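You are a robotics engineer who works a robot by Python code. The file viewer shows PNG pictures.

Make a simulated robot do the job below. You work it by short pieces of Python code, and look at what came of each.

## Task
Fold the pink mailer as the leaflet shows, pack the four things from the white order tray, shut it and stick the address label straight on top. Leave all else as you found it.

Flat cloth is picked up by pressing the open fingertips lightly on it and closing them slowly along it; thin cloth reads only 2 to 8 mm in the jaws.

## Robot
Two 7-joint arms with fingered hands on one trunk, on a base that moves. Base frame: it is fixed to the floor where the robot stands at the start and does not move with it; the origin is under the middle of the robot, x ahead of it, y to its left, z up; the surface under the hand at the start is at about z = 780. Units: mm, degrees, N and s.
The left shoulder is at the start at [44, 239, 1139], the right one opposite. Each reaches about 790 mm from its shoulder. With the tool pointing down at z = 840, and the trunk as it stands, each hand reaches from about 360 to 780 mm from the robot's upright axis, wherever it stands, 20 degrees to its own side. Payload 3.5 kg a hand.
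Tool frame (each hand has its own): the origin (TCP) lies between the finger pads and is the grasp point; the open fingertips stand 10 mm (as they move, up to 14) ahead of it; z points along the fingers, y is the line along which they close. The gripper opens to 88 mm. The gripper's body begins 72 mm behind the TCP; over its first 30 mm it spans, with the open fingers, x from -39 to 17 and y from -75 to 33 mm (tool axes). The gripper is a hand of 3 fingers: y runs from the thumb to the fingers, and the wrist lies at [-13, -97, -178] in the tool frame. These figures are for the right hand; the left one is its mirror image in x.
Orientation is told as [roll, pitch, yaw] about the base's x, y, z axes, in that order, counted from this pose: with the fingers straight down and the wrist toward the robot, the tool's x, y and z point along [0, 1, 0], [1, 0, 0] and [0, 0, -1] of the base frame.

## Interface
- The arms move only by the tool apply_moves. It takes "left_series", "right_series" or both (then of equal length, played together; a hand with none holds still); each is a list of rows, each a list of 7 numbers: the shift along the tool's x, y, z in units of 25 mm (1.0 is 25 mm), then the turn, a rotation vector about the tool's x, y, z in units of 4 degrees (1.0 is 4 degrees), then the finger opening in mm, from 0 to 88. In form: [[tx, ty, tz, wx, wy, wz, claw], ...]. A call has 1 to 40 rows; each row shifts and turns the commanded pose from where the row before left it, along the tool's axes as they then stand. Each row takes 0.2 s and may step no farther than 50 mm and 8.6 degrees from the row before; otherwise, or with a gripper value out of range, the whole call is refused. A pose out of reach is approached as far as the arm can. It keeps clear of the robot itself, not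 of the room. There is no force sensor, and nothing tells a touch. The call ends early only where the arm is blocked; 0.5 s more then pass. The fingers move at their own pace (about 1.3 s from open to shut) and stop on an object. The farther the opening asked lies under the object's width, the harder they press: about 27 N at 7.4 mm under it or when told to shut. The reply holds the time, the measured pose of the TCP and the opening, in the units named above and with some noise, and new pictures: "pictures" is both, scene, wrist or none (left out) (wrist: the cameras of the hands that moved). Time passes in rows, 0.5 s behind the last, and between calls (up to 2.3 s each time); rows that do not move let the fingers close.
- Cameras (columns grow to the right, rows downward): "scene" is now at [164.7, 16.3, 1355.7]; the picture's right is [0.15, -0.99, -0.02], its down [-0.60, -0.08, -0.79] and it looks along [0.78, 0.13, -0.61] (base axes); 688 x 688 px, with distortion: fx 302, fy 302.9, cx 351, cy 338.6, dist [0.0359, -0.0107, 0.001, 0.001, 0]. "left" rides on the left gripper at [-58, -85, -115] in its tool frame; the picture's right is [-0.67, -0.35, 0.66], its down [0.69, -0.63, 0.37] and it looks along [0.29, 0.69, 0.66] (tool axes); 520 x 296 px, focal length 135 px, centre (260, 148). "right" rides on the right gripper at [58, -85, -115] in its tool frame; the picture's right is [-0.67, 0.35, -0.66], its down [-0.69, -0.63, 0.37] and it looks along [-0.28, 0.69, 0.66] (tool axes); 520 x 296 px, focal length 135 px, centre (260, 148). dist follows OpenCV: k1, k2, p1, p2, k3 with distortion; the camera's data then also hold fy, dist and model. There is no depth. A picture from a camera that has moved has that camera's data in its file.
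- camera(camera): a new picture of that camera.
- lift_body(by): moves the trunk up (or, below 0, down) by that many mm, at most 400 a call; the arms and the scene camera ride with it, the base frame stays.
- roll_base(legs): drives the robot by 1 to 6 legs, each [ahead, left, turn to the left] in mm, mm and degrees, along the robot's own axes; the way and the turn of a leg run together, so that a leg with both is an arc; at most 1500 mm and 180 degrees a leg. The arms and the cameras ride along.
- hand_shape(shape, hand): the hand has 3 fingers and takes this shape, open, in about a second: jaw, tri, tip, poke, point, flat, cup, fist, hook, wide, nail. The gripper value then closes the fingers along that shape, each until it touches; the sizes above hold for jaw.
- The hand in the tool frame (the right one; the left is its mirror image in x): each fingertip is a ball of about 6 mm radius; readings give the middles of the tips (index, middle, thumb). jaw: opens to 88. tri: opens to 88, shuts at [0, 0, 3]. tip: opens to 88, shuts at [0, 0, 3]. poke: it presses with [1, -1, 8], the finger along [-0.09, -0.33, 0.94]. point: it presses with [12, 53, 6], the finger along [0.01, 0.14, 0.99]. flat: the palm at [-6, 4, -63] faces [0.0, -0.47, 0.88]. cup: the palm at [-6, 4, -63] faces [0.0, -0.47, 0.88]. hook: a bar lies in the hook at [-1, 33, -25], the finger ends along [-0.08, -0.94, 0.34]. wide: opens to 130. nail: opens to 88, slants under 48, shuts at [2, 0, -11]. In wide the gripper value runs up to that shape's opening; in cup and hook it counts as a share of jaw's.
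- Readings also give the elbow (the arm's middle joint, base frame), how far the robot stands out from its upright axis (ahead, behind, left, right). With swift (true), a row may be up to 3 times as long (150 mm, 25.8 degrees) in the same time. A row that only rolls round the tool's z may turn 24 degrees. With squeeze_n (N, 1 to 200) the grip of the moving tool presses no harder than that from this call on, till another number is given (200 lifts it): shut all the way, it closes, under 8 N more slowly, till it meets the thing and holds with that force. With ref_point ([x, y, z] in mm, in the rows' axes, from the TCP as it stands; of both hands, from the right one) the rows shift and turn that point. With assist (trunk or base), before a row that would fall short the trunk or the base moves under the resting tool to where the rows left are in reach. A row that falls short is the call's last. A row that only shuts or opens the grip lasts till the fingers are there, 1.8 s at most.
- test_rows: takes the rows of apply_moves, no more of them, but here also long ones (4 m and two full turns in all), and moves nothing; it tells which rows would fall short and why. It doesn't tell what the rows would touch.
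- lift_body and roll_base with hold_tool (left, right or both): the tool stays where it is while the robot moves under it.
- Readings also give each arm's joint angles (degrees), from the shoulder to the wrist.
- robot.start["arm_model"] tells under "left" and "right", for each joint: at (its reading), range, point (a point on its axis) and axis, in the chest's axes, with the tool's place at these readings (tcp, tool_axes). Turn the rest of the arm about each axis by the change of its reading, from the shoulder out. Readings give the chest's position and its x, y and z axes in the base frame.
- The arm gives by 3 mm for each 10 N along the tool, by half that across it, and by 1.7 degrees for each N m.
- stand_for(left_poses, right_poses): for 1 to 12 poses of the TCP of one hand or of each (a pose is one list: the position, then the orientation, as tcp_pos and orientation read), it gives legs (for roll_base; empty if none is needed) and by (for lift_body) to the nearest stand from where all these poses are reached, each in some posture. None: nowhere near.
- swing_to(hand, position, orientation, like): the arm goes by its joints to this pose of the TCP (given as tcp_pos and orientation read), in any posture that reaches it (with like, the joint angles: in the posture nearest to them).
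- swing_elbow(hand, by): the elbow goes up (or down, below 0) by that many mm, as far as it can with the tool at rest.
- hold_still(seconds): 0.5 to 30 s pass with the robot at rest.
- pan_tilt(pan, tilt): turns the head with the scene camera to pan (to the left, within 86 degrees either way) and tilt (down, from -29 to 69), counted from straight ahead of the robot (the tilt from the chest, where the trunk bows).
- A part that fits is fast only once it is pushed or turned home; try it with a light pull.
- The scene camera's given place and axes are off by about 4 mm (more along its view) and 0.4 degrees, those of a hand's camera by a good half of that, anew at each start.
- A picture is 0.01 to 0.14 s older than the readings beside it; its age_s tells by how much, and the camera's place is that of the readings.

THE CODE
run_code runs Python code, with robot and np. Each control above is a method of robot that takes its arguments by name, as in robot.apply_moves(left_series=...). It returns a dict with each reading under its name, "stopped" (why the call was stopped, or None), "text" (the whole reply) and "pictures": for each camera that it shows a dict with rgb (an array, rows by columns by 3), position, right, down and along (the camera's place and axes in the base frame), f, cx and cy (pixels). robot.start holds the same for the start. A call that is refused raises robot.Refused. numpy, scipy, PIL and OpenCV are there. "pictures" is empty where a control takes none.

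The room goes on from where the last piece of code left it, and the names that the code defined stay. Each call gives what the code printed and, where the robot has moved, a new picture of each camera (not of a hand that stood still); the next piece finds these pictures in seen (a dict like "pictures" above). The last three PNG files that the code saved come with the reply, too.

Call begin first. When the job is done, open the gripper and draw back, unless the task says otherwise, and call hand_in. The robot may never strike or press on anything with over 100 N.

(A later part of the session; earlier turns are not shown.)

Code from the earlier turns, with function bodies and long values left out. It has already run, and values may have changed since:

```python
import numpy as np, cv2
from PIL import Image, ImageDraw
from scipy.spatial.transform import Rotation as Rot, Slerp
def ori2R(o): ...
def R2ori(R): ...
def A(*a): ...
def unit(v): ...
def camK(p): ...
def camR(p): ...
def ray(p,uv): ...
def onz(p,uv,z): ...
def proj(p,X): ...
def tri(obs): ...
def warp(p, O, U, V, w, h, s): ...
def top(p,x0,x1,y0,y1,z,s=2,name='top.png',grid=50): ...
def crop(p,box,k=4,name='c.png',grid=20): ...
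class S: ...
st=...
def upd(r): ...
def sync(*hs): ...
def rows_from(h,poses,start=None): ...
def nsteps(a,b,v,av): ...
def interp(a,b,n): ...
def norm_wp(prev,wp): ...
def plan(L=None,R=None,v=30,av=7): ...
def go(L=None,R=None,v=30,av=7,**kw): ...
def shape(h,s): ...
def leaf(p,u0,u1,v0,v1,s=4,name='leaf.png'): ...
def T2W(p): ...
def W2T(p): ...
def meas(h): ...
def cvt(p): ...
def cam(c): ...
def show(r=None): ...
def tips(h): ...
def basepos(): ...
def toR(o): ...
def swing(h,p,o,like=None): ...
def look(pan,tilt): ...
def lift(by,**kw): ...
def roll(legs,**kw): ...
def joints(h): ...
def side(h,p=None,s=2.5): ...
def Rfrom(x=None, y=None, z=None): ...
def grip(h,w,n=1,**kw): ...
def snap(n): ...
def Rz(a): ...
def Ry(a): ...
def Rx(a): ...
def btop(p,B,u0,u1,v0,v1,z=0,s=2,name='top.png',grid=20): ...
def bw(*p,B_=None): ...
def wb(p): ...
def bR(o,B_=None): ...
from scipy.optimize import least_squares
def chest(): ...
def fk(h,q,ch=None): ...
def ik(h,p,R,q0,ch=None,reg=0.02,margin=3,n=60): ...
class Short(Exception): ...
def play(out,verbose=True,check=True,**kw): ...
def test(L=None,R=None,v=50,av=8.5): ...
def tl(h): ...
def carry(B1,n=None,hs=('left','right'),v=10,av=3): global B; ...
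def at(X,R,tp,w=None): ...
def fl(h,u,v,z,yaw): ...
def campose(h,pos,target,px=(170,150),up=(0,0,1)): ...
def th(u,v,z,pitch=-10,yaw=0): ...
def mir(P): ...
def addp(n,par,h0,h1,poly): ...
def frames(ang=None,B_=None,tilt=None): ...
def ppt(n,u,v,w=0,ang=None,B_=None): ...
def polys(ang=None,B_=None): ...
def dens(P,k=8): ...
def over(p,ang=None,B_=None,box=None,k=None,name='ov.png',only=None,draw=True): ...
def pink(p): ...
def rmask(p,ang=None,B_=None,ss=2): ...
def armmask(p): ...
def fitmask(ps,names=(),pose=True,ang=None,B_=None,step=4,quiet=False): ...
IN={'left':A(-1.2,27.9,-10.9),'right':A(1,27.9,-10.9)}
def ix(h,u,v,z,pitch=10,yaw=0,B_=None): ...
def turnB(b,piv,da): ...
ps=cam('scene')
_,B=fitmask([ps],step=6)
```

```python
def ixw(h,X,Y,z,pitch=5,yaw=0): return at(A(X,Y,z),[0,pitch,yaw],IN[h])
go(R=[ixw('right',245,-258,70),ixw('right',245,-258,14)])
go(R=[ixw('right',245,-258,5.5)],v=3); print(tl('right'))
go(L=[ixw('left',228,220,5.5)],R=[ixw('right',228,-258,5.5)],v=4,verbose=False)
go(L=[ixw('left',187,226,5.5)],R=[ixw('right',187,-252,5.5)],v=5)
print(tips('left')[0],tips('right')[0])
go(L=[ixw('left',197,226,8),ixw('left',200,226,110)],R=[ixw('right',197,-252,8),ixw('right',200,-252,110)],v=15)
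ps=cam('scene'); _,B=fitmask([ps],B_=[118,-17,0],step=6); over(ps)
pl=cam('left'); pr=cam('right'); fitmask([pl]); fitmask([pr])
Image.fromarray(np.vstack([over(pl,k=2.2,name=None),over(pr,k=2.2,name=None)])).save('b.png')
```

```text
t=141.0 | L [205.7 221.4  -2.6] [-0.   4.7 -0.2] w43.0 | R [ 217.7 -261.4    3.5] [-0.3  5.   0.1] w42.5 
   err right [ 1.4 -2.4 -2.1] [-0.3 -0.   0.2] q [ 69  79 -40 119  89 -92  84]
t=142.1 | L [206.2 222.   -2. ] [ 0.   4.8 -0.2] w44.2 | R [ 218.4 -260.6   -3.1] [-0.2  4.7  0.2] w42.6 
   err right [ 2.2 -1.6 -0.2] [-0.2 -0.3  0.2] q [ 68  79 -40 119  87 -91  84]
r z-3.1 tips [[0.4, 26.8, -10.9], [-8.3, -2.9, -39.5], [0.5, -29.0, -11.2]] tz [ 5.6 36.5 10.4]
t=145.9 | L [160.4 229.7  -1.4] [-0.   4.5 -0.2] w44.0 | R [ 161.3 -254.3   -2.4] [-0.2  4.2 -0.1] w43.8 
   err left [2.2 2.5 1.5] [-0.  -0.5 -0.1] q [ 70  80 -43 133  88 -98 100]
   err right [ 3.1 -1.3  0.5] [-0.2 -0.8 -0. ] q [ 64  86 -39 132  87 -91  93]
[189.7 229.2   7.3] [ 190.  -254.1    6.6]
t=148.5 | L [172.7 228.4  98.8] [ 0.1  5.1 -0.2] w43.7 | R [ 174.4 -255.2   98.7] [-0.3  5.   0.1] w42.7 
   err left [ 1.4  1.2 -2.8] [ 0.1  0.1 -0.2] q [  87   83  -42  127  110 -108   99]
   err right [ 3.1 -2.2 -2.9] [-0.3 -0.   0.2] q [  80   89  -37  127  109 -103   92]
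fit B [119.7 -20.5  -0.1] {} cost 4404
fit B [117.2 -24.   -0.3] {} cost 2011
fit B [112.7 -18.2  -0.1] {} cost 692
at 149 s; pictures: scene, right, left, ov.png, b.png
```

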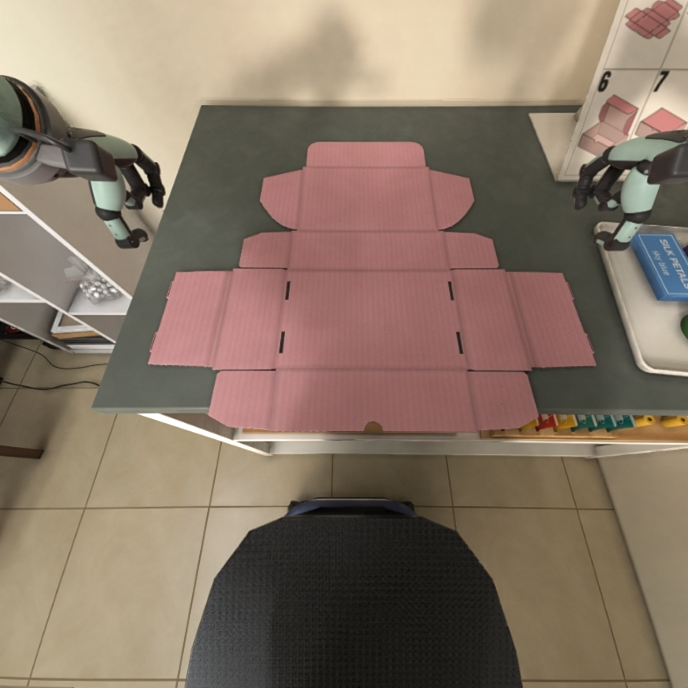

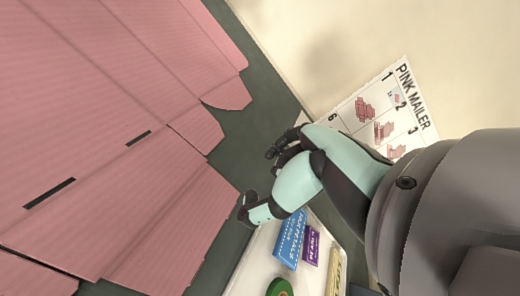

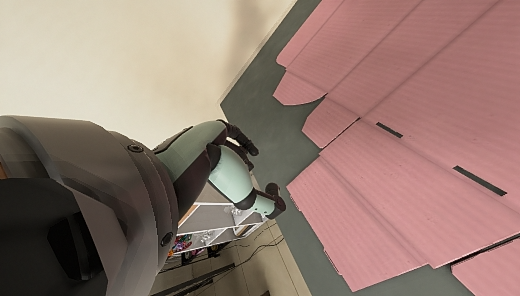

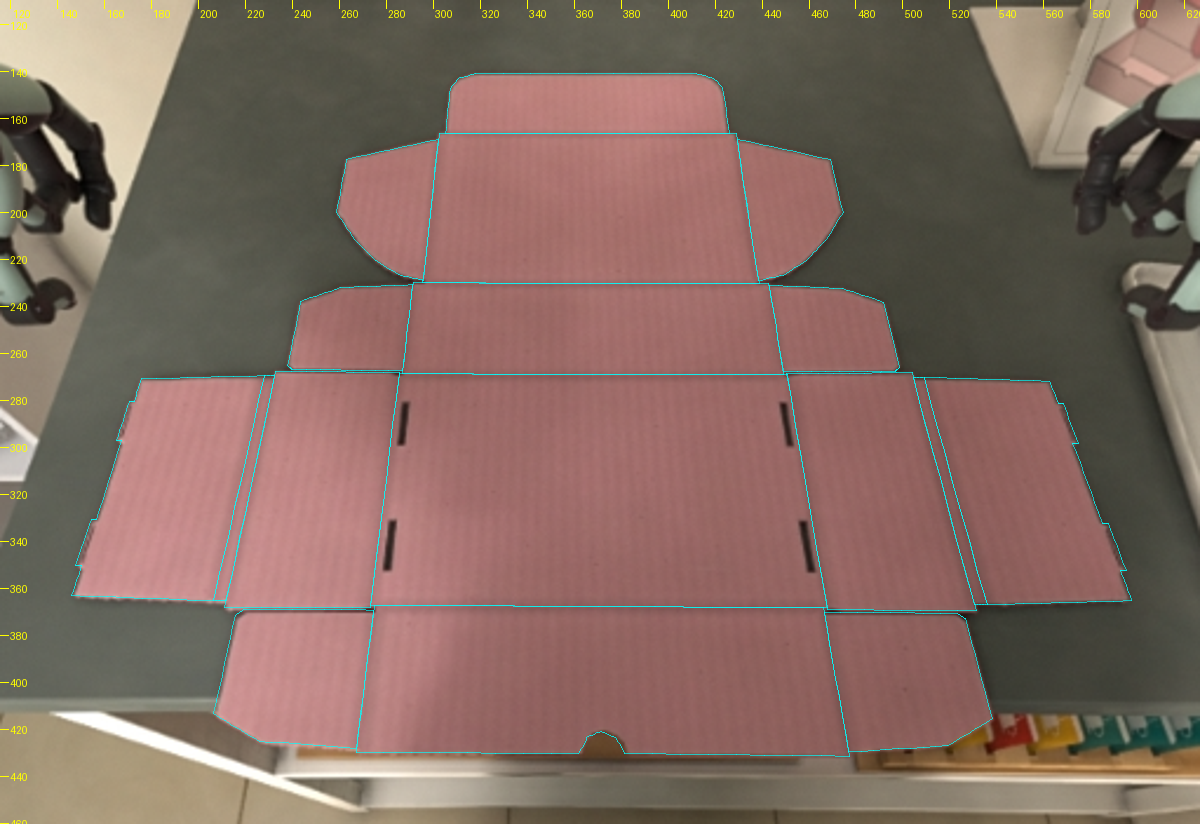

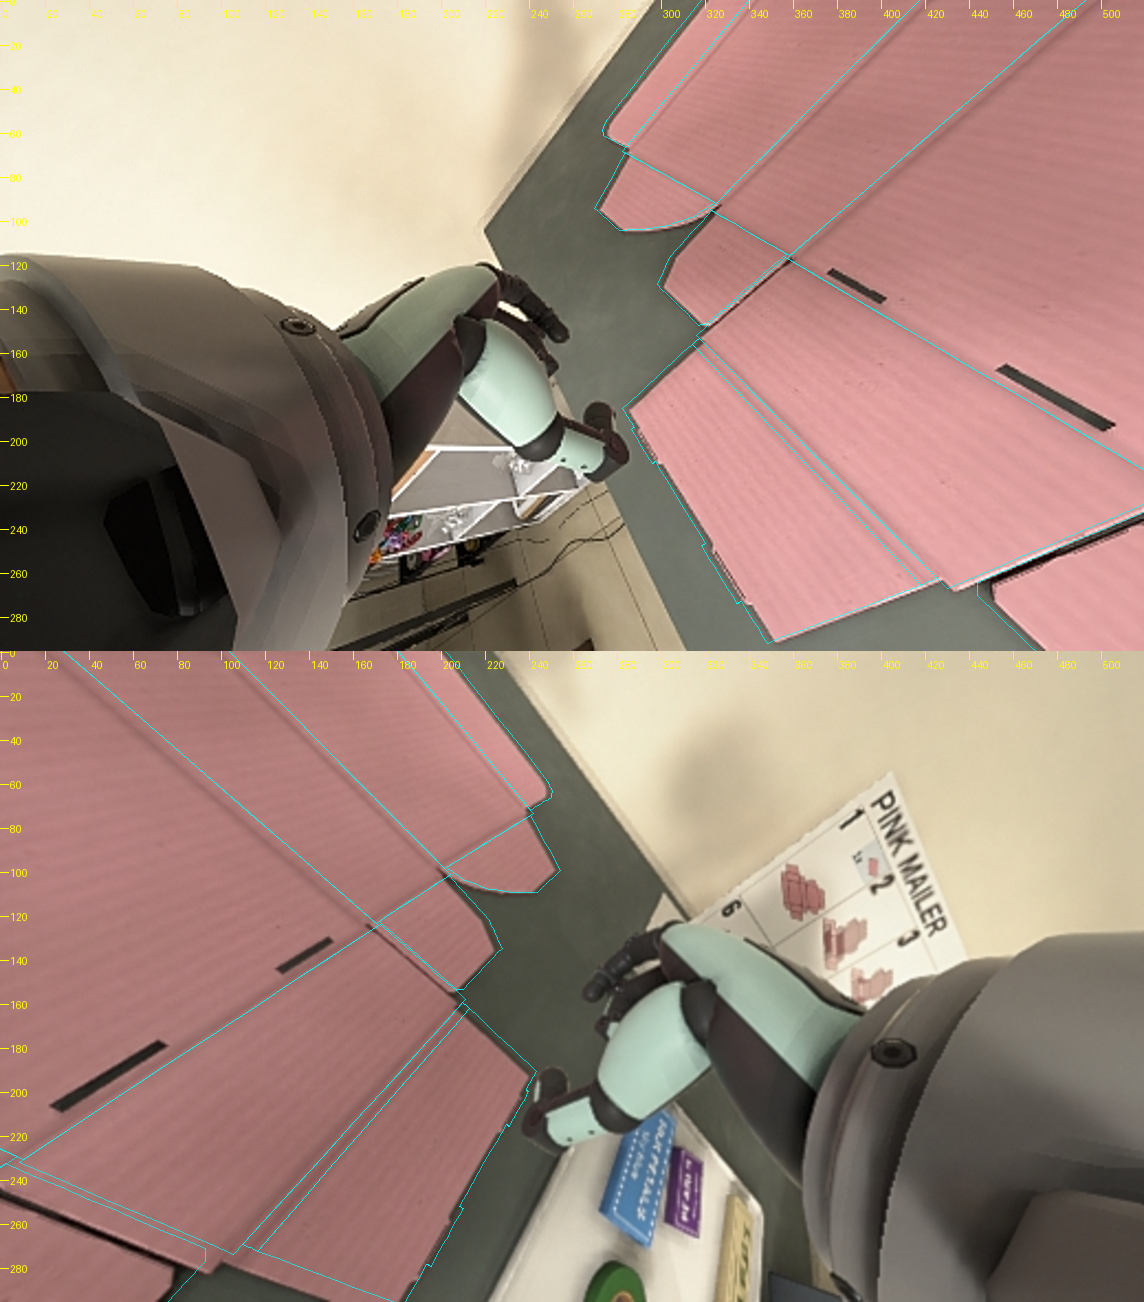

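```python
SL=[(40,115.5),(-40,115.5),(40,-115.5),(-40,-115.5)]
def slots(p):
    out={}
    for i,(u,v) in enumerate(SL):
        c=bw(u,v,2); uv=proj(p,[bw(u+a,v+b,2) for a in(-26,26) for b in(-14,14)]); H,W=p['rgb'].shape[:2]
        if uv.min()<2 or uv[:,0].max()>W-3 or uv[:,1].max()>H-3: continue
        R=Rz(B[2]); im=warp(p,bw(u+26,v+14,2),-R[:,1],-R[:,0],28,52,4).astype(float)[...,0]
        bg=np.median(im); wt=np.clip(bg*0.8-im,0,None); area=(im<bg*0.65).sum()/16
        if not 40<area<220 or (wt[:4].sum()+wt[-4:].sum()+wt[:,:4].sum()+wt[:,-4:].sum())>0.01*wt.sum(): continue
        rr,cc=np.indices(im.shape); X=bw(u+26-(wt*rr).sum()/wt.sum()/4,v+14-(wt*cc).sum()/wt.sum()/4,2)
        out[i]=(proj(p,X),wb(X)[:2])
    return out
OBS=[]
def grab(c):
    p=cam(c); s=slots(p); OBS.append((c,p,s)); print(c,{k:v[1].tolist() and np.round(v[1],1).tolist() for k,v in s.items()})
grab('scene')
poses=[([120,200,110],[0,0,-10]),([130,170,60],[0,10,-50]),([160,120,70],[0,15,-90]),([170,110,100],[0,10,0]),([110,130,50],[0,0,20]),([100,140,140],[15,0,-20])]
for X,o in poses:
    try:
        go(L=[(A(X)+A(0,-20,0),o)],R=[(A(X)*A(1,-1,1)+A(0,-20,0),A(o)*A(-1,1,-1))],verbose=False)
        upd(robot.hold_still(seconds=0.5)); grab('left'); grab('right')
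    except Short as e: print(str(e)[:200])
```

```text
scene {0: [39.5, 114.3], 1: [-41.6, 114.0], 2: [39.9, -115.2], 3: [-40.7, -115.4]}
left {0: [37.0, 113.5], 1: [-42.9, 113.3]}
right {2: [33.9, -113.3], 3: [-46.8, -113.0]}
left {0: [33.4, 112.7], 1: [-46.4, 112.7], 2: [33.1, -111.5]}
right {0: [38.3, 117.6], 2: [37.3, -114.6], 3: [-44.2, -114.3]}
left {1: [-46.5, 113.8], 2: [33.0, -110.4], 3: [-45.8, -110.7]}
right {1: [-44.5, 116.9], 2: [36.0, -115.4], 3: [-44.8, -115.0]}
left {0: [37.4, 113.2], 1: [-41.7, 113.0], 2: [37.8, -112.0]}
right {0: [34.4, 117.1], 2: [33.6, -114.5], 3: [-47.8, -114.3]}
left {0: [37.3, 114.3], 1: [-41.2, 114.0]}
right {2: [33.1, -113.9], 3: [-47.9, -113.7]}
left {0: [35.6, 114.0], 1: [-43.9, 113.7], 2: [36.9, -112.1]}
right {0: [35.0, 115.6], 2: [33.3, -115.8], 3: [-47.4, -115.8]}
at 163 s; pictures: scene, right, left
```

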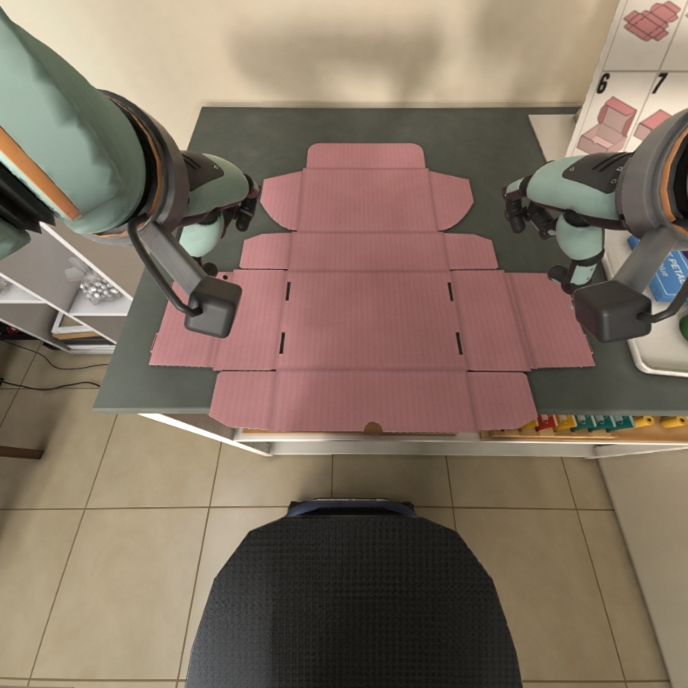

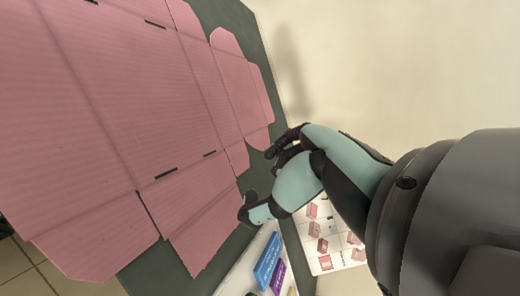

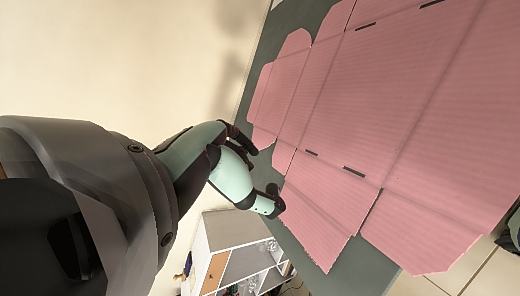

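```python
def corr(p,x):
    q=dict(p); C=camR(p); q['position']=A(p['position'])+A(x[:3])@C
    C2=Rot.from_rotvec(np.radians(x[3:6])).as_matrix()@C
    q['right'],q['down'],q['along']=C2; return q
go(L=[(A(130,290,150),[0,0,-20])],R=[(A(130,-290,150),[0,0,20])],verbose=False)
for pt in ((0,30),(15,42),(-15,50),(0,42)):
    look(*pt); grab('scene')
idx={'scene':0,'left':6,'right':12}
def res(x):
    b=x[18:21]; su,sv,zt=x[21:24]; out=[]
    for c,p,s in OBS:
        q=corr(p,x[idx[c]:idx[c]+6])
        for i,(uv,_) in s.items():
            X=bw(np.sign(SL[i][0])*su,np.sign(SL[i][1])*sv,zt,B_=b)
            out+=list((proj(q,X)-uv)/0.5)
    out+=list(x[0:3]/4)+list(x[3:6]/.4)+list(x[6:9]/2.5)+list(x[9:12]/.25)+list(x[12:15]/2.5)+list(x[15:18]/.25)+[(zt-1.5)/0.7]
    return A(out)
x0=np.r_[np.zeros(18),B,40,115,2]; sol=least_squares(res,x0); x=sol.x
np.set_printoptions(precision=2); print(x[:18].reshape(3,6),x[18:],np.sqrt(np.mean(sol.fun**2))); np.set_printoptions(precision=1)
CAL={c:x[i:i+6].copy() for c,i in idx.items()}
```

```text
scene {0: [39.1, 114.6], 1: [-42.0, 114.2], 2: [39.2, -115.0], 3: [-41.4, -115.2]}
scene {0: [39.1, 114.6], 1: [-41.2, 114.3], 2: [39.1, -114.7], 3: [-41.5, -114.8]}
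scene {0: [39.3, 114.1], 1: [-41.3, 113.7], 2: [40.1, -116.0], 3: [-40.8, -116.0]}
scene {0: [39.6, 114.4], 1: [-41.7, 114.1], 2: [40.1, -115.3], 3: [-41.1, -115.4]}
[[-1.95  2.01  0.49  0.22 -0.07  0.1 ]
 [-1.68  2.97 -3.53 -0.06 -0.06  0.15]
 [-0.94 -1.12  3.29 -0.25  0.02  0.27]] [114.76 -19.49   0.13  40.19 114.26   1.82] 0.6286802875153109
at 169 s; pictures: scene, right, left
```

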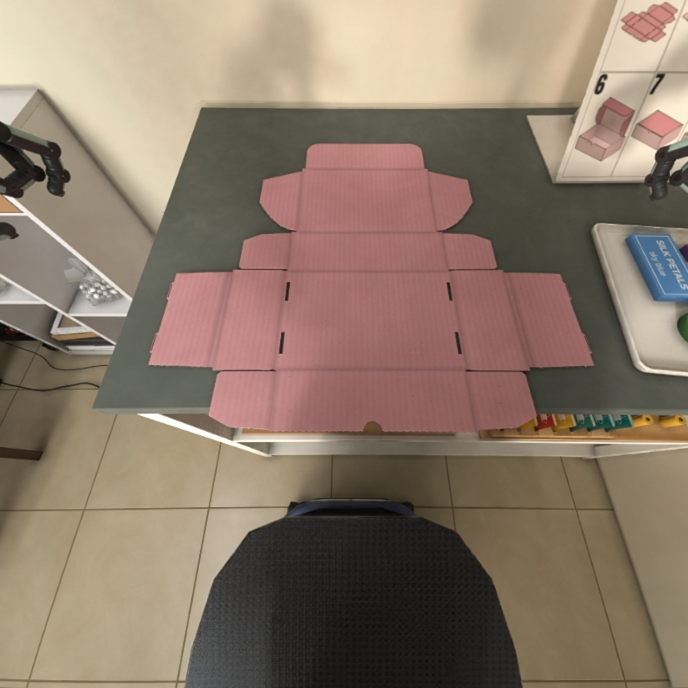

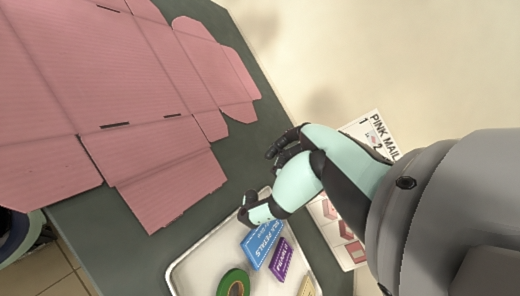

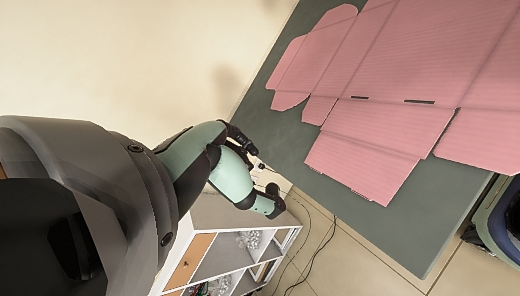

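```python
def cam(c): return corr(cvt(robot.camera(camera=c)['pictures'][c]),CAL[c])
def look(pan,tilt): return corr(cvt(upd(robot.pan_tilt(pan=pan,tilt=tilt))['pictures']['scene']),CAL['scene'])
B=x[18:21].copy()
ps=cam('scene'); btop(ps,B,-170,400,-300,300,z=2,s=2.2,name='a.png')
pl=corr(OBS[1][1],CAL['left']); btop(pl,B,-120,180,60,300,z=2,s=4,name='b.png',grid=10)
```

```text
at 169 s; pictures: a.png, b.png
```

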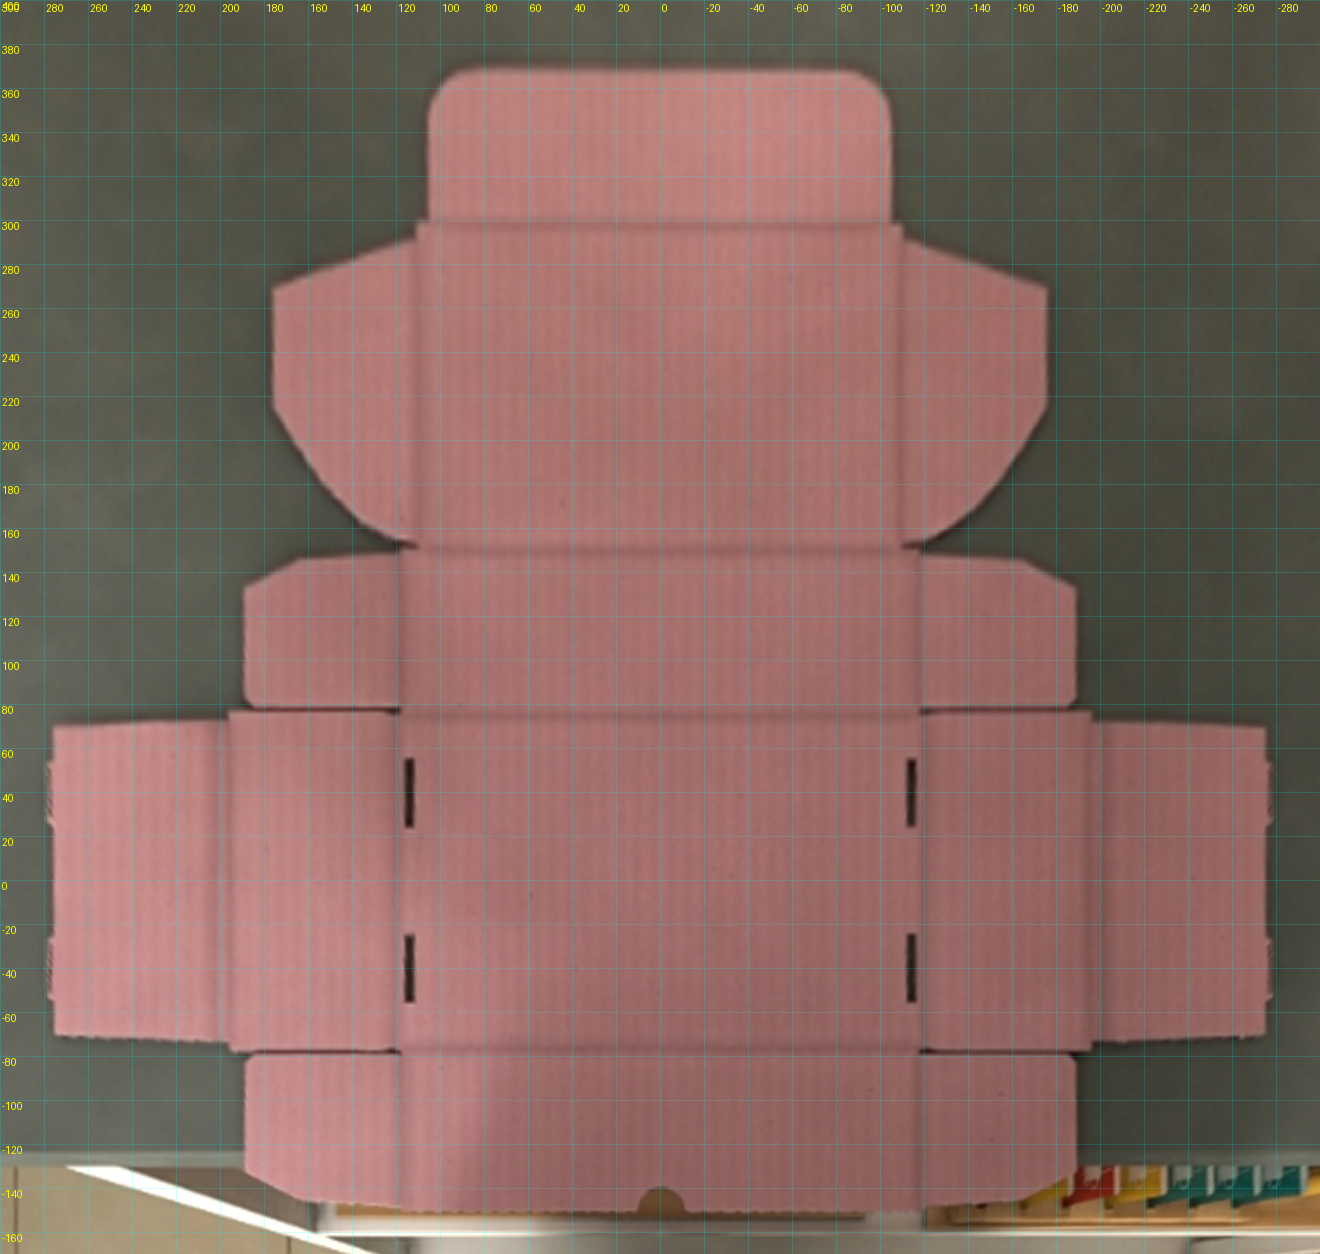

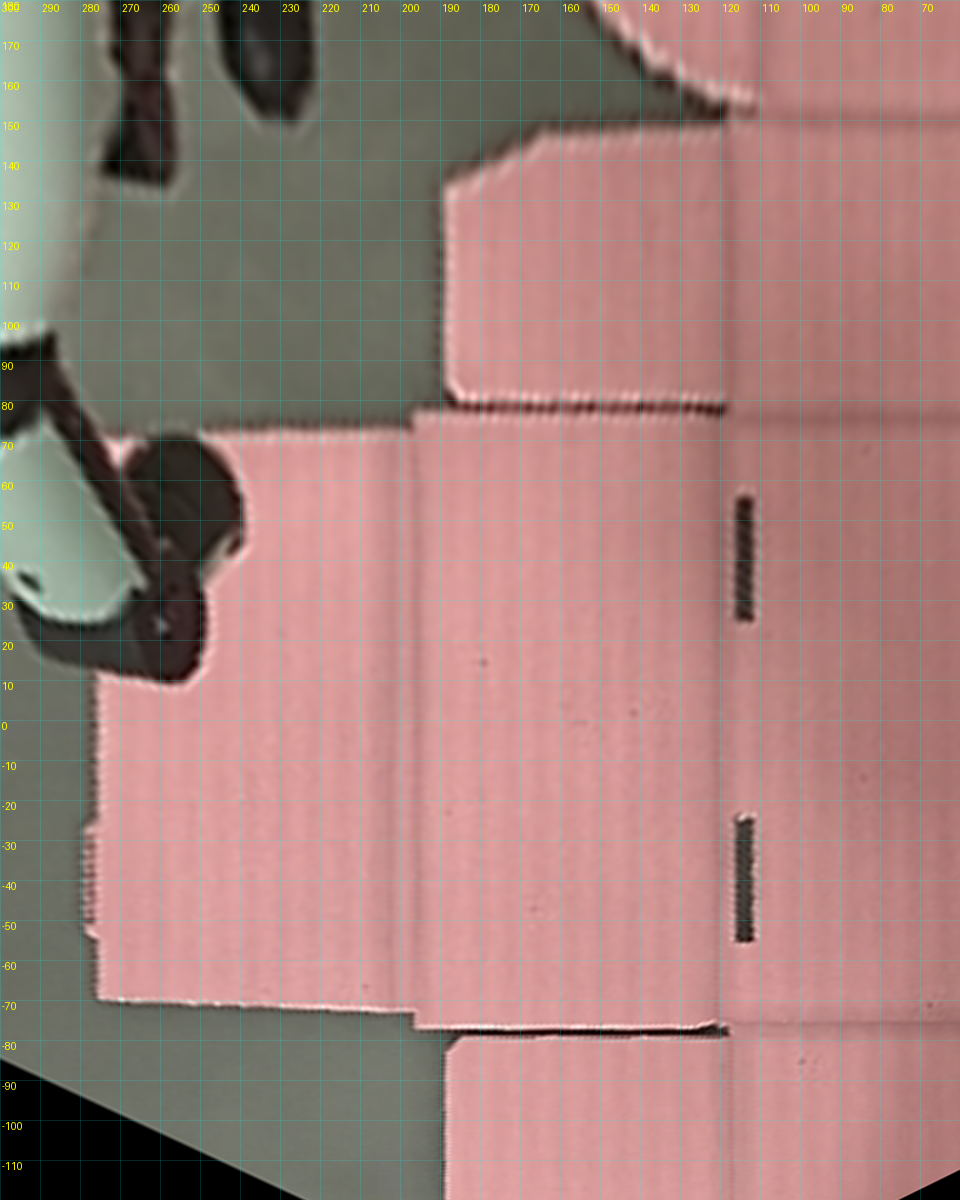

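```python
lib6 = r'''
UB,VB=75.5,120.
PAN={}
addp('base',None,None,None,[(-UB,-VB),(UB,-VB),(UB,VB),(-UB,VB)])
addp('F','base',(-UB,0),(-UB,1),[(-UB,-117.5),(-UB,117.5),(-150.5,117.5),(-150.5,11),(-143,7),(-140,0),(-143,-7),(-150.5,-11),(-150.5,-117.5)])
addp('K','base',(UB,0),(UB,-1),[(UB,-117.5),(UB,117.5),(150.5,117.5),(150.5,-117.5)])
addp('lid','K',(150.5,0),(150.5,-1),[(150.5,-110.5),(150.5,110.5),(298,110.5),(298,-110.5)])
addp('tuck','lid',(298,0),(298,-1),[(298,-105),(298,105),(348,105),(363,99),(369,85),(369,-85),(363,-99),(348,-105)])
for s,n in ((1,'L'),(-1,'R')):
    m=(lambda P:P) if s==1 else mir
    def hh(v): return (0,s*v),(s,s*v)
    addp('eF'+n,'F',*hh(117.5),m([(-78.5,117.5),(-78.5,186),(-82,189),(-132,189),(-145.5,164),(-148.5,117.5)]))
    addp('eK'+n,'K',*hh(117.5),m([(78.5,117.5),(78.5,186),(82,189),(132,189),(145.5,164),(148.5,117.5)]))
    addp('S'+n,'base',*hh(VB),m([(-77,VB),(77,VB),(77,196),(-77,196)]))
    addp('b'+n,'S'+n,*hh(196),m([(-73,196),(73,196),(73,201.7),(-73,201.7)]))
    addp('I'+n,'b'+n,*hh(201.7),m([(-73,201.7),(73,201.7),(70,275),(54,275),(54,278),(26,278),(26,275),(-26,275),(-26,278),(-54,278),(-54,275),(-70,275)]))
    addp('d'+n,'lid',*hh(110.5),m([(152.5,110.5),(154,120),(163,137),(183,156),(215,176),(269,176),(292,110.5)]))
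ANG={n:0. for n in PAN}
# hand: chains of (x,y,z) for the right hand
def _c(*p): return A(p)
HS={
 ('jaw',88):dict(i=_c((5,25,-70),(5,39,-35),(5,46,-13),(5,49,2)),m=_c((-11,27,-72),(-10,52,-38),(-9,53,-15),(-9,50,3)),t=_c((0,-23,-82),(0,-33,-46),(0,-44,-18),(0,-50,1))),
 ('jaw',40):dict(i=_c((5,25,-70),(5,36,-33),(5,33,-10),(5,26,3)),m=_c((-11,27,-72),(-10,43,-33),(-9,38,-11),(-9,26,4)),t=_c((0,-23,-82),(0,-35,-46),(0,-33,-17),(0,-26,3))),
 ('jaw',0):dict(i=_c((5,25,-70),(5,13,-32),(5,7,-11),(5,5,4)),m=_c((-11,27,-72),(-10,27,-29),(-9,15,-8),(-9,4,3)),t=_c((0,-23,-82),(0,-19,-44),(0,-8,-17),(0,-5,2))),
 ('wide',130):dict(i=_c((5,25,-70),(5,56,-47),(5,68,-28),(5,71,-12)),m=_c((-11,27,-72),(-10,63,-51),(-9,70,-28),(-9,72,-11)),t=_c((0,-23,-82),(3,-37,-46),(6,-56,-24),(9,-71,-11))),
 ('nail',44):dict(i=_c((3,25,-70),(2,49,-38),(1,41,-18),(1,28,-11)),m=_c((-11,27,-72),(-9,28,-29),(-8,4,-29),(-8,-3,-39)),t=_c((0,-23,-82),(0,-40,-48),(0,-48,-20),(0,-28,-11))),
 ('nail',88):dict(i=_c((3,25,-70),(2,39,-35),(1,46,-13),(1,50,2)),m=_c((-11,27,-72),(-9,28,-29),(-8,4,-29),(-8,-3,-39)),t=_c((0,-23,-82),(0,-33,-46),(0,-44,-18),(2,-51,1))),
 ('nail',0):dict(i=_c((3,25,-70),(2,33,-32),(2,18,-15),(2,5,-10)),m=_c((-11,27,-72),(-9,28,-29),(-8,4,-29),(-8,-3,-39)),t=_c((0,-23,-82),(0,-33,-46),(0,-25,-19),(1,-6,-11))),
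 ('poke',0):dict(i=_c((5,25,-70),(3,16,-32),(2,9,-11),(1,5,4)),m=_c((-11,27,-72),(-9,28,-29),(-8,4,-29),(-8,-3,-38)),t=_c((0,-23,-82),(5,-34,-46),(8,-15,-26),(10,3,-32))),
 ('point',0):dict(i=_c((5,25,-70),(8,45,-38),(10,53,-18),(12,56,-1)),m=_c((-11,27,-72),(-9,20,-30),(-8,-3,-32),(-9,-6,-46)),t=_c((0,-23,-82),(8,-13,-52),(13,11,-33),(17,27,-23))),
 ('flat',0):dict(i=_c((5,25,-70),(8,58,-50),(9,73,-34),(10,79,-19)),m=_c((-11,27,-72),(-10,62,-50),(-9,80,-32),(-9,88,-16)),t=_c((8,-23,-84),(25,2,-65),(32,29,-52),(35,47,-39))),
 ('cup',0):dict(i=_c((5,25,-70),(10,57,-51),(13,72,-36),(15,83,-22)),m=_c((-11,27,-72),(-10,60,-52),(-9,78,-35),(-8,90,-19)),t=_c((8,-23,-84),(28,-2,-63),(40,20,-47),(46,35,-31))),
 ('hook',0):dict(i=_c((5,25,-70),(6,50,-42),(7,43,-20),(7,29,-14)),m=_c((-11,27,-72),(-10,54,-40),(-9,46,-17),(-8,33,-8)),t=_c((8,-23,-84),(26,0,-65),(35,26,-50),(39,42,-36))),
}
def chains(shape_,w):
    ks=sorted(k[1] for k in HS if k[0]==shape_)
    if len(ks)==1: return HS[(shape_,ks[0])]
    w=np.clip(w,ks[0],ks[-1]); j=min(np.searchsorted(ks,w,'right'),len(ks)-1); a,b=ks[j-1],ks[j]; t=(w-a)/(b-a)
    return {f:HS[(shape_,a)][f]*(1-t)+HS[(shape_,b)][f]*t for f in 'imt'}
def spheres(h,shape_,w):
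    C=chains(shape_,w); out=[]; nm=[]
    def cap(a,b,r0,r1,n):
        k=max(2,int(np.linalg.norm(A(b)-A(a))/max(4,.7*min(r0,r1)))+1)
        for t in np.linspace(0,1,k): out.append([*(A(a)*(1-t)+A(b)*t),r0*(1-t)+r1*t]); nm.append(n)
    for f in 'im':
        c=C[f]; cap(c[0],c[1],8,7,f+'1'); cap(c[1],c[2],7,6.5,f+'2'); cap(c[2],c[3],6.5,6,f+'3')
    c=C['t']; cap(c[0],c[1],13,10,'t1'); cap(c[1],c[2],8,7,'t2'); cap(c[2],c[3],7,6,'t3')
    for x in (-15,3): cap((x,-40,-102),(x,20,-75),12,9,'palm')
    cap((-13,-46,-120),(-13,-97,-176),32,38,'wrist')
    cap((15,-60,-128),(55,-90,-125),8,8,'brk'); cap((62,-92,-122),(64,-98,-128),20,20,'cam')
    out=A(out)
    if h=='left': out[:,0]*=-1
    return out,nm
def hworld(h,pose,shape_=None):
    S_,nm=spheres(h,shape_ or st.r[h+'_shape'],pose[2] if len(pose)>2 and pose[2] is not None else st.w[h])
    return np.c_[pose[0]+S_[:,:3]@pose[1].T,S_[:,3]],nm
def pdist(P2,Q):
    # distance of points Q (n,3; panel frame) from polygon P2
    a=P2; b=np.roll(P2,-1,0); d=b-a; q=Q[:,None,:2]-a[None]
    t=np.clip((q*d).sum(2)/(d*d).sum(1),0,1); e=np.linalg.norm(q-t[...,None]*d,axis=2).min(1)
    cond=((a[None,:,1]>Q[:,None,1])!=(b[None,:,1]>Q[:,None,1]))&(Q[:,None,0]<d[None,:,0]*(Q[:,None,1]-a[None,:,1])/np.where(d[:,1]==0,1e-9,d[:,1])[None]+a[None,:,0])
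    e[cond.sum(1)%2==1]=0
    return np.hypot(e,Q[:,2]+1)-1
def clear(h,pose,ang=None,B_=None,shape_=None,other=None,lim=8,skip=()):
    W,nm=hworld(h,pose,shape_); F=frames(ang,B_); res={}
    for n,p in PAN.items():
        if n in skip: continue
        d=pdist(p['poly'][:,:2],(W[:,:3]-F[n][1])@F[n][0])-W[:,3]; i=d.argmin()
        if d[i]<lim: res[n]=(nm[i],round(float(d[i])))
    d=np.hypot(np.hypot(np.clip(-8-W[:,0],0,None),np.clip(W[:,1]-308,0,None)),np.clip(W[:,2],0,None))-W[:,3]; i=d.argmin()
    if d[i]<min(lim,5): res['table']=(nm[i],round(float(d[i])))
    if other is not None:
        h2='left' if h=='right' else 'right'; W2,nm2=hworld(h2,other[0],other[1])
        D=np.linalg.norm(W[:,None,:3]-W2[None,:,:3],axis=2)-W[:,None,3]-W2[None,:,3]; i,j=np.unravel_index(D.argmin(),D.shape)
        if D[i,j]<lim+15: res['hand']=(nm[i],nm2[j],round(float(D[i,j])))
    return res
def sketch(items,name='sk.png',ext=((-220,380),(-330,330),(-40,340)),s=1.0):
    # items: list of (ang, {hand:(pose,shape)}); three views in the box frame per item
    rows=[]
    for ang,hs in items:
        ims=[]
        for a,b,sa,sb in ((1,0,-1,-1),(1,2,-1,-1),(0,2,1,-1)):
            W_,H_=int((ext[a][1]-ext[a][0])*s),int((ext[b][1]-ext[b][0])*s); im=Image.new('RGB',(W_,int((ext[0][1]-ext[0][0])*s)),'white'); d=ImageDraw.Draw(im,'RGBA')
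            def px(q): return ((ext[a][1]-q[a] if sa<0 else q[a]-ext[a][0])*s,(ext[b][1]-q[b])*s)
            for n,P in polys(ang).items(): d.polygon([px(wb(q)) for q in P],fill=(255,120,140,50),outline=(160,0,40,255))
            for h,(pose,sh) in hs.items():
                W,nm=hworld(h,pose,sh)
                for q in W:
                    u,v=px(wb(q[:3])); r=q[3]*s; d.ellipse([u-r,v-r,u+r,v+r],fill=(0,140,60,50) if h=='left' else (0,60,200,50))
            ims.append(np.array(im))
        rows.append(np.hstack(ims))
    Image.fromarray(np.vstack(rows)).save(name)
def cur(h): return (*st.cmd[h],st.w[h])
def full(pose,h,w=None): return (pose[0],pose[1],w if w is not None else (pose[2] if pose[2] is not None else st.w[h]))
'''
open('lib6.py','w').write(lib6); exec(lib6)
holdL=(bw(40,50,11),bR([0,0,-90]),88)
def fwall(a,r=63,v=-80,off=8):
    # thumb tip behind the front wall at angle a
    X=ppt('F',-UB-r,v,-off,{'F':a}); pitch=np.interp(a,[0,40,90,130],[-25,-20,-5,0])
    return at(X,bR([0,pitch,0]),A(0,-28,-11),44)
for a in (0,20,45,70,90,110,130):
    print(a,clear('right',fwall(a),{'F':a},shape_='nail',other=(holdL,'jaw')),clear('left',holdL,{'F':a},shape_='jaw'))
sketch([({'F':a},{'right':(fwall(a),'nail'),'left':(holdL,'jaw')}) for a in (0,125)],s=.85)
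```

```text
0 {'F': ('t3', 0)} {'base': ('m3', 0), 'table': ('m3', 2)}
20 {'F': ('t3', 0)} {'base': ('m3', 0), 'table': ('m3', 2)}
45 {'F': ('t3', 0)} {'base': ('m3', 0), 'table': ('m3', 2)}
70 {'F': ('t3', 0)} {'base': ('m3', 0), 'table': ('m3', 2)}
90 {'F': ('t3', 0)} {'base': ('m3', 0), 'table': ('m3', 2)}
110 {'F': ('t3', 0)} {'base': ('m3', 0), 'table': ('m3', 2)}
130 {'F': ('t3', 0)} {'base': ('m3', 0), 'table': ('m3', 2)}
at 169 s; pictures: sk.png
```

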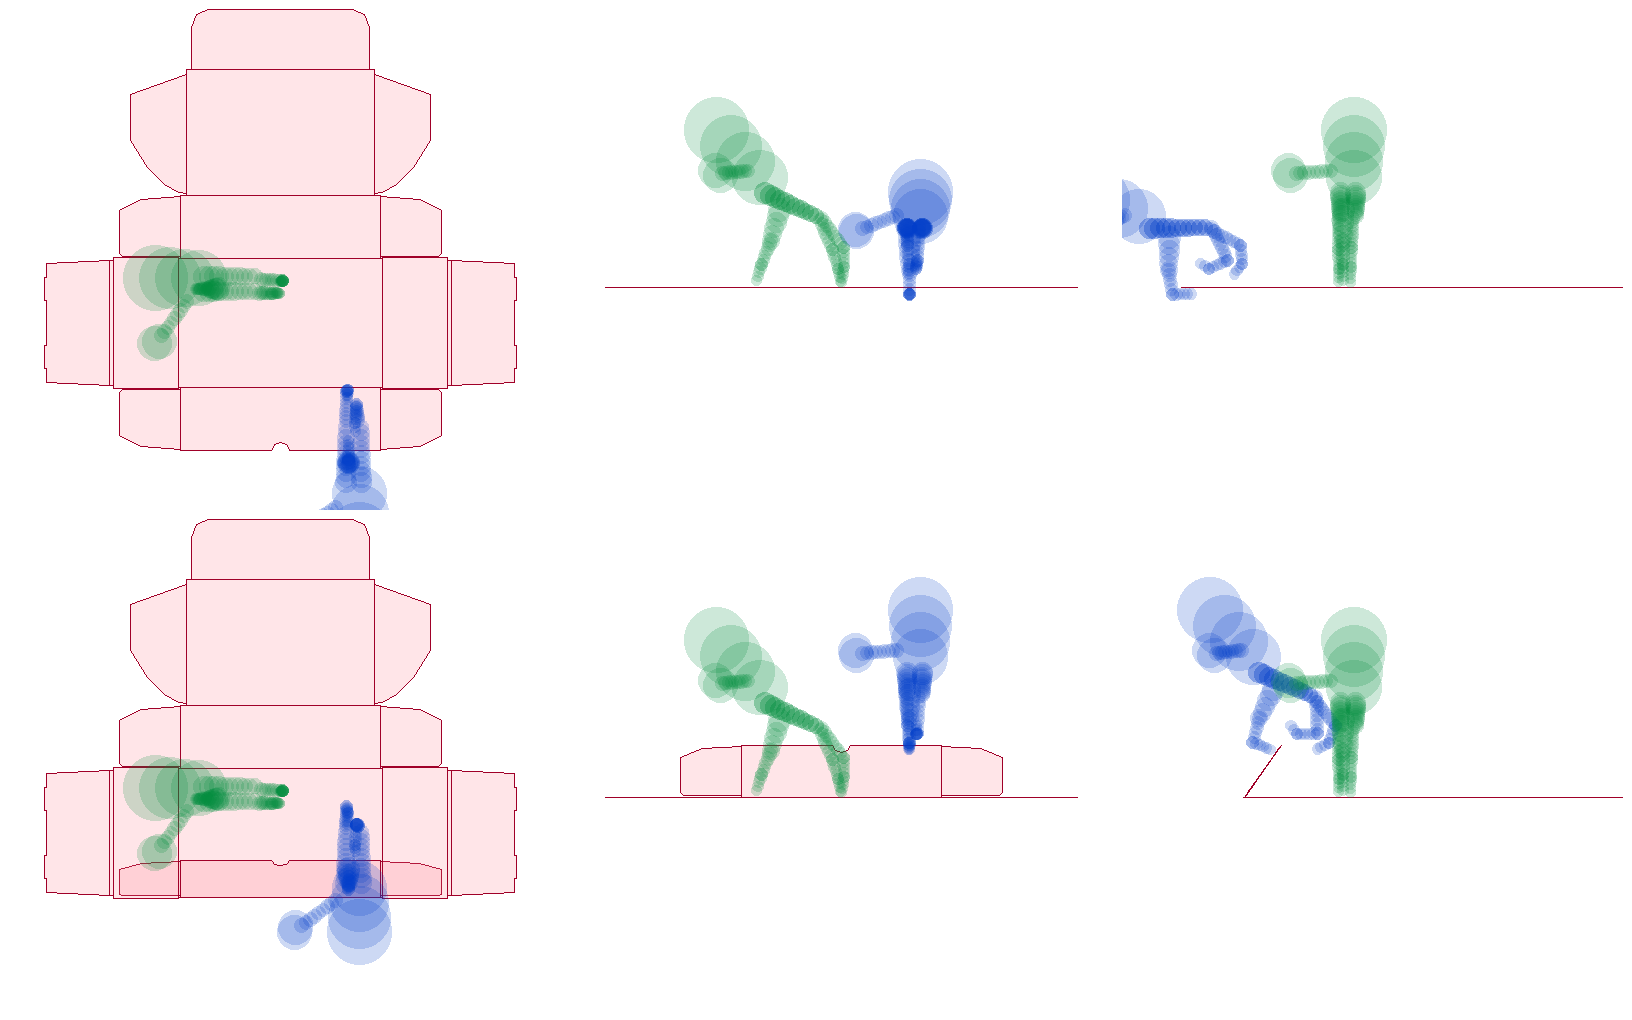

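```python
lift(60); roll([[-50,-15,0]])
shape('left','jaw')
ps=look(0,40); _,B=fitmask([ps],step=2)
holdL=(bw(10,50,11),bR([0,0,-90]),88)
p0=fwall(0); pre=(p0[0]+A(-30,0,0),p0[1],44)
test(L=[(holdL[0]+A(0,0,80),holdL[1]),holdL],R=[(A(20,-200,120),[0,-20,10]),(pre[0]+A(0,0,60),pre[1]),pre,p0]+[fwall(a) for a in (30,60,90,120)])
```

```text
t=170.4 | L [133.7 291.5 205.8] [ -0.    0.6 -20.1] w43.7 | R [ 132.8 -289.6  206.7] [ 0.1  0.5 20.1] w42.7 
chest [-302.7    2.1  272.7] [0.9486, 0.1724, -0.2653] [-134.0, 320.0]
t=171.9 | L [ 84.2 277.1 207.8] [  0.1   0.5 -20.1] w43.7 | R [  84.5 -304.4  208.1] [ 0.1  0.4 20. ] w42.7 
base [-402.9  -13.2    0. ]
fit B [115.7 -19.3   0.1] {} cost 3652
['right hand would fall short: row 5, 6, 7, 8, 9, 10, 11, 12, 13, 14 (row 5: joint 4 at its end (1 is at the shoulder); short by 4.0 mm and 0.0 degrees; another posture of the arm reaches the last pose; with assist the robot looks for a place from which the rows are in reach)']
at 176 s; pictures: scene, right, left
```

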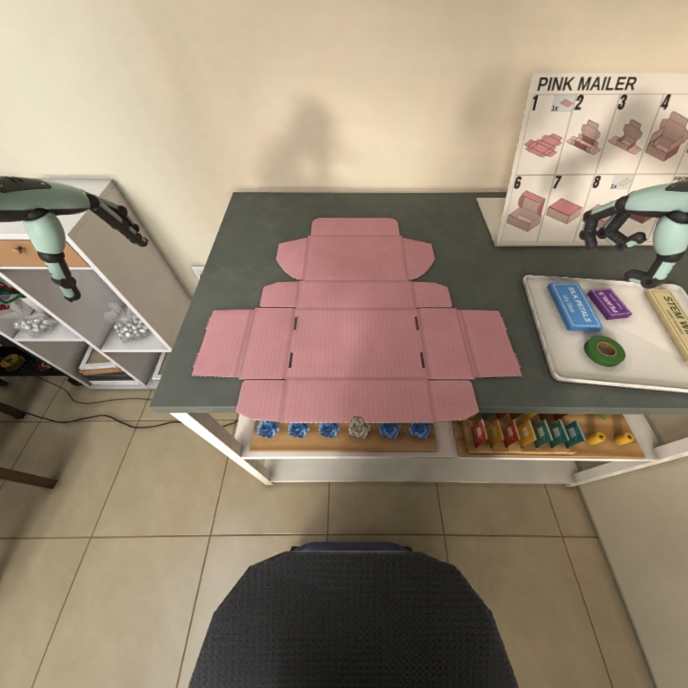

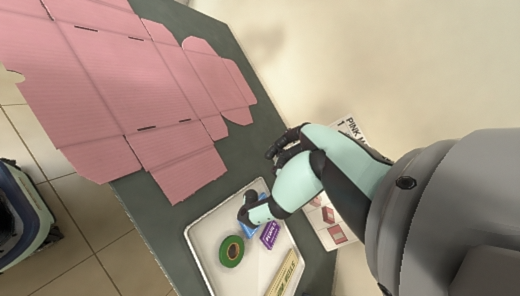

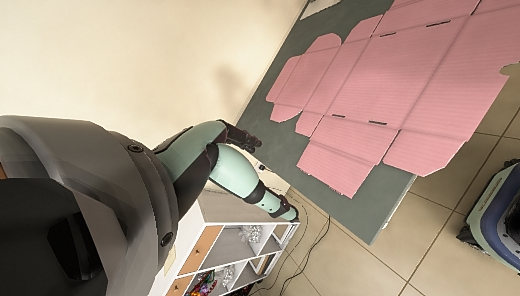

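```python
roll([[-90,0,0]])
ps=cam('scene'); _,B=fitmask([ps],step=2)
holdL=(bw(10,50,11),bR([0,0,-90]),88)
p0=fwall(0); pre=(p0[0]+A(-30,0,0),p0[1],44)
test(L=[(holdL[0]+A(0,0,80),holdL[1]),holdL],R=[(A(20,-200,120),[0,-20,10]),(pre[0]+A(0,0,60),pre[1]),pre,p0]+[fwall(a) for a in (30,60,90,120)])
```

```text
t=179.5 | L [ -6.  275.4 206.9] [  0.2   0.4 -20.1] w81.8 | R [  -7.9 -305.7  208.1] [ 0.1  0.5 19.9] w42.7 
base [-494.7  -14.4    0. ]
fit B [115.5 -19.1  -0.1] {} cost 4924
['every row is in reach']
at 182 s; pictures: scene, right, left
```

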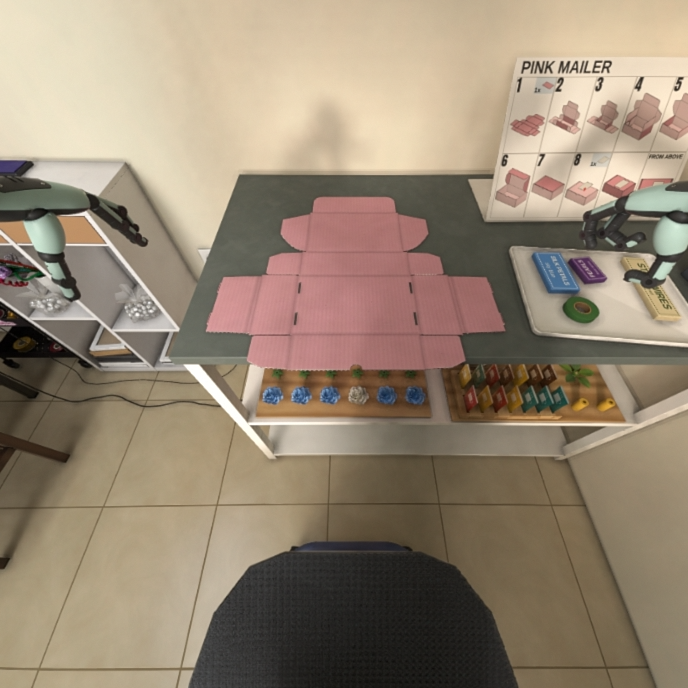

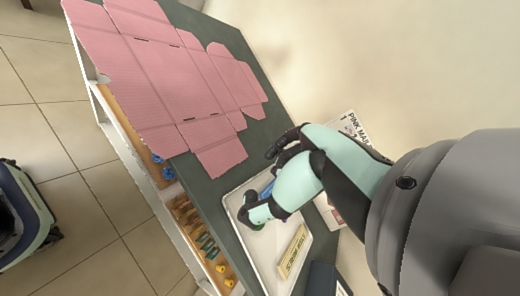

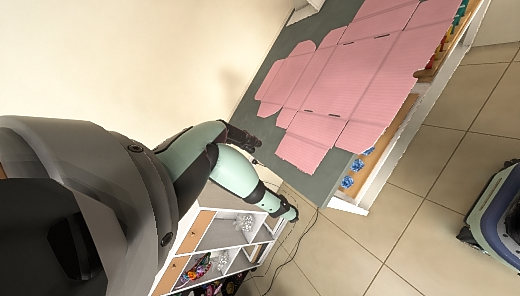

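```python
go(L=[(holdL[0]+A(0,0,80),holdL[1],88),(holdL[0]+A(0,0,8),holdL[1])],R=[(A(20,-200,120),[0,-20,10]),(pre[0]+A(0,0,60),pre[1])])
go(L=[(bw(10,50,8),holdL[1])],v=4); print(tl('left'))
go(R=[(pre[0]+A(0,0,-2),pre[1])],v=15); print(tl('right'),wb(tips('right')[2]))
go(R=[(p0[0]+A(0,0,-2),p0[1])],v=8); print(tl('right'),wb(tips('right')[2]))
```

```text
t=187.8 | L [126.   31.3  20.6] [  0.1   0.1 -90.1] w81.8 | R [-22.7 -99.3  55.7] [  0.2 -25.1  -0.1] w42.7 
   err left [0.5 0.4 1.6] [ 0.1 -0.1 -0.1] q [ 78  30 -42  62 115 -91 -27]
   err right [ 0.3 -0.3 -0.2] [ 0.2 -0.1  0.1] q [  55   40  -56  140   43 -133  122]
t=189.3 | L [125.8  30.4  11.7] [  0.2  -0.4 -90. ] w81.8 | R [-24.2 -98.7  57. ] [  0.1 -25.3   0.1] w42.7 
   err left [ 0.3 -0.4  3.7] [-0.4 -0.2  0. ] q [ 77  30 -42  62 114 -90 -28]
l z11.7 tips [[-4.7, 47.6, 2.7], [9.8, 50.1, 3.3], [-1.0, -50.5, 0.8]] tz [ 9.3  8.8 10.5]
t=191.4 | L [126.2  30.   11.7] [  0.2  -0.6 -90.2] w81.8 | R [-23.8 -98.8  -6. ] [  0.1 -25.1   0. ] w42.7 
   err right [-0.7  0.2  0.1] [ 0.1 -0.1  0.1] q [  54   43  -67  134   29 -120  124]
r z-6.0 tips [[-0.4, 27.7, -10.6], [-8.3, -2.9, -39.5], [0.5, -29.0, -11.2]] tz [15.3 28.5 -8.2] [-170.2  -79.4   -8.2]
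t=193.3 | L [127.5  31.2  12.2] [  0.2  -0.6 -90. ] w81.8 | R [  6.7 -99.4  -5. ] [ -0.  -25.2   0.1] w42.7 
   err right [-0.2 -0.4  1.1] [ 0.  -0.2  0.2] q [  57   44  -67  129   30 -114  122]
r z-5.0 tips [[-0.4, 27.7, -10.6], [-8.3, -2.9, -39.5], [0.5, -29.0, -11.2]] tz [16.4 29.5 -7.2] [-139.7  -80.    -7.2]
at 194 s; pictures: scene, right, left
```

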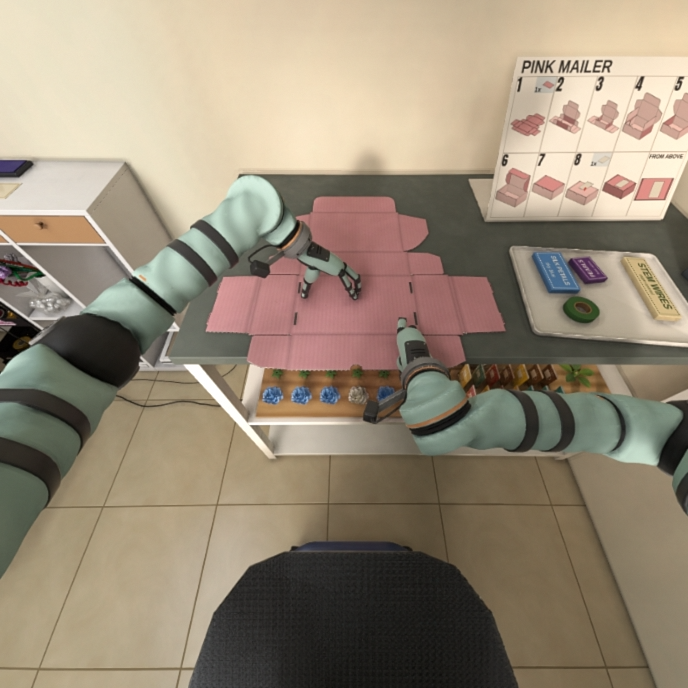

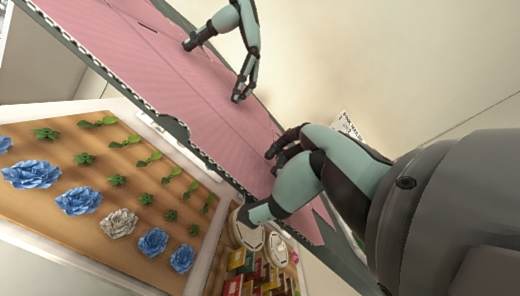

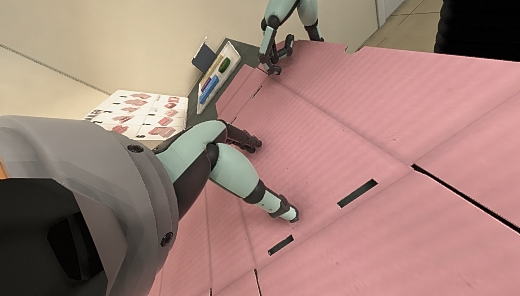

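```python
go(R=[fwall(a) for a in range(5,46,5)]); print(tl('right'))
ANG['F']=45
ps=cam('scene'); over(ps)
pl=cam('left'); over(pl,name='b.png')
```

```text
t=198.2 | L [125.   29.6  15.6] [  0.5  -1.1 -89.9] w80.8 | R [ 18.  -99.5  38.8] [  0.3 -18.9  -0.1] w43.2 
   err right [-1.8 -0.5 -0.5] [ 0.3 -0.4  0.1] q [  62   44  -57  130   48 -120  119]
r z38.8 tips [[-0.4, 27.7, -10.6], [-8.3, -2.9, -39.5], [-1.3, -28.2, -12.4]] tz [57.8 75.2 41.4]
at 200 s; pictures: scene, right, left, ov.png, b.png
```

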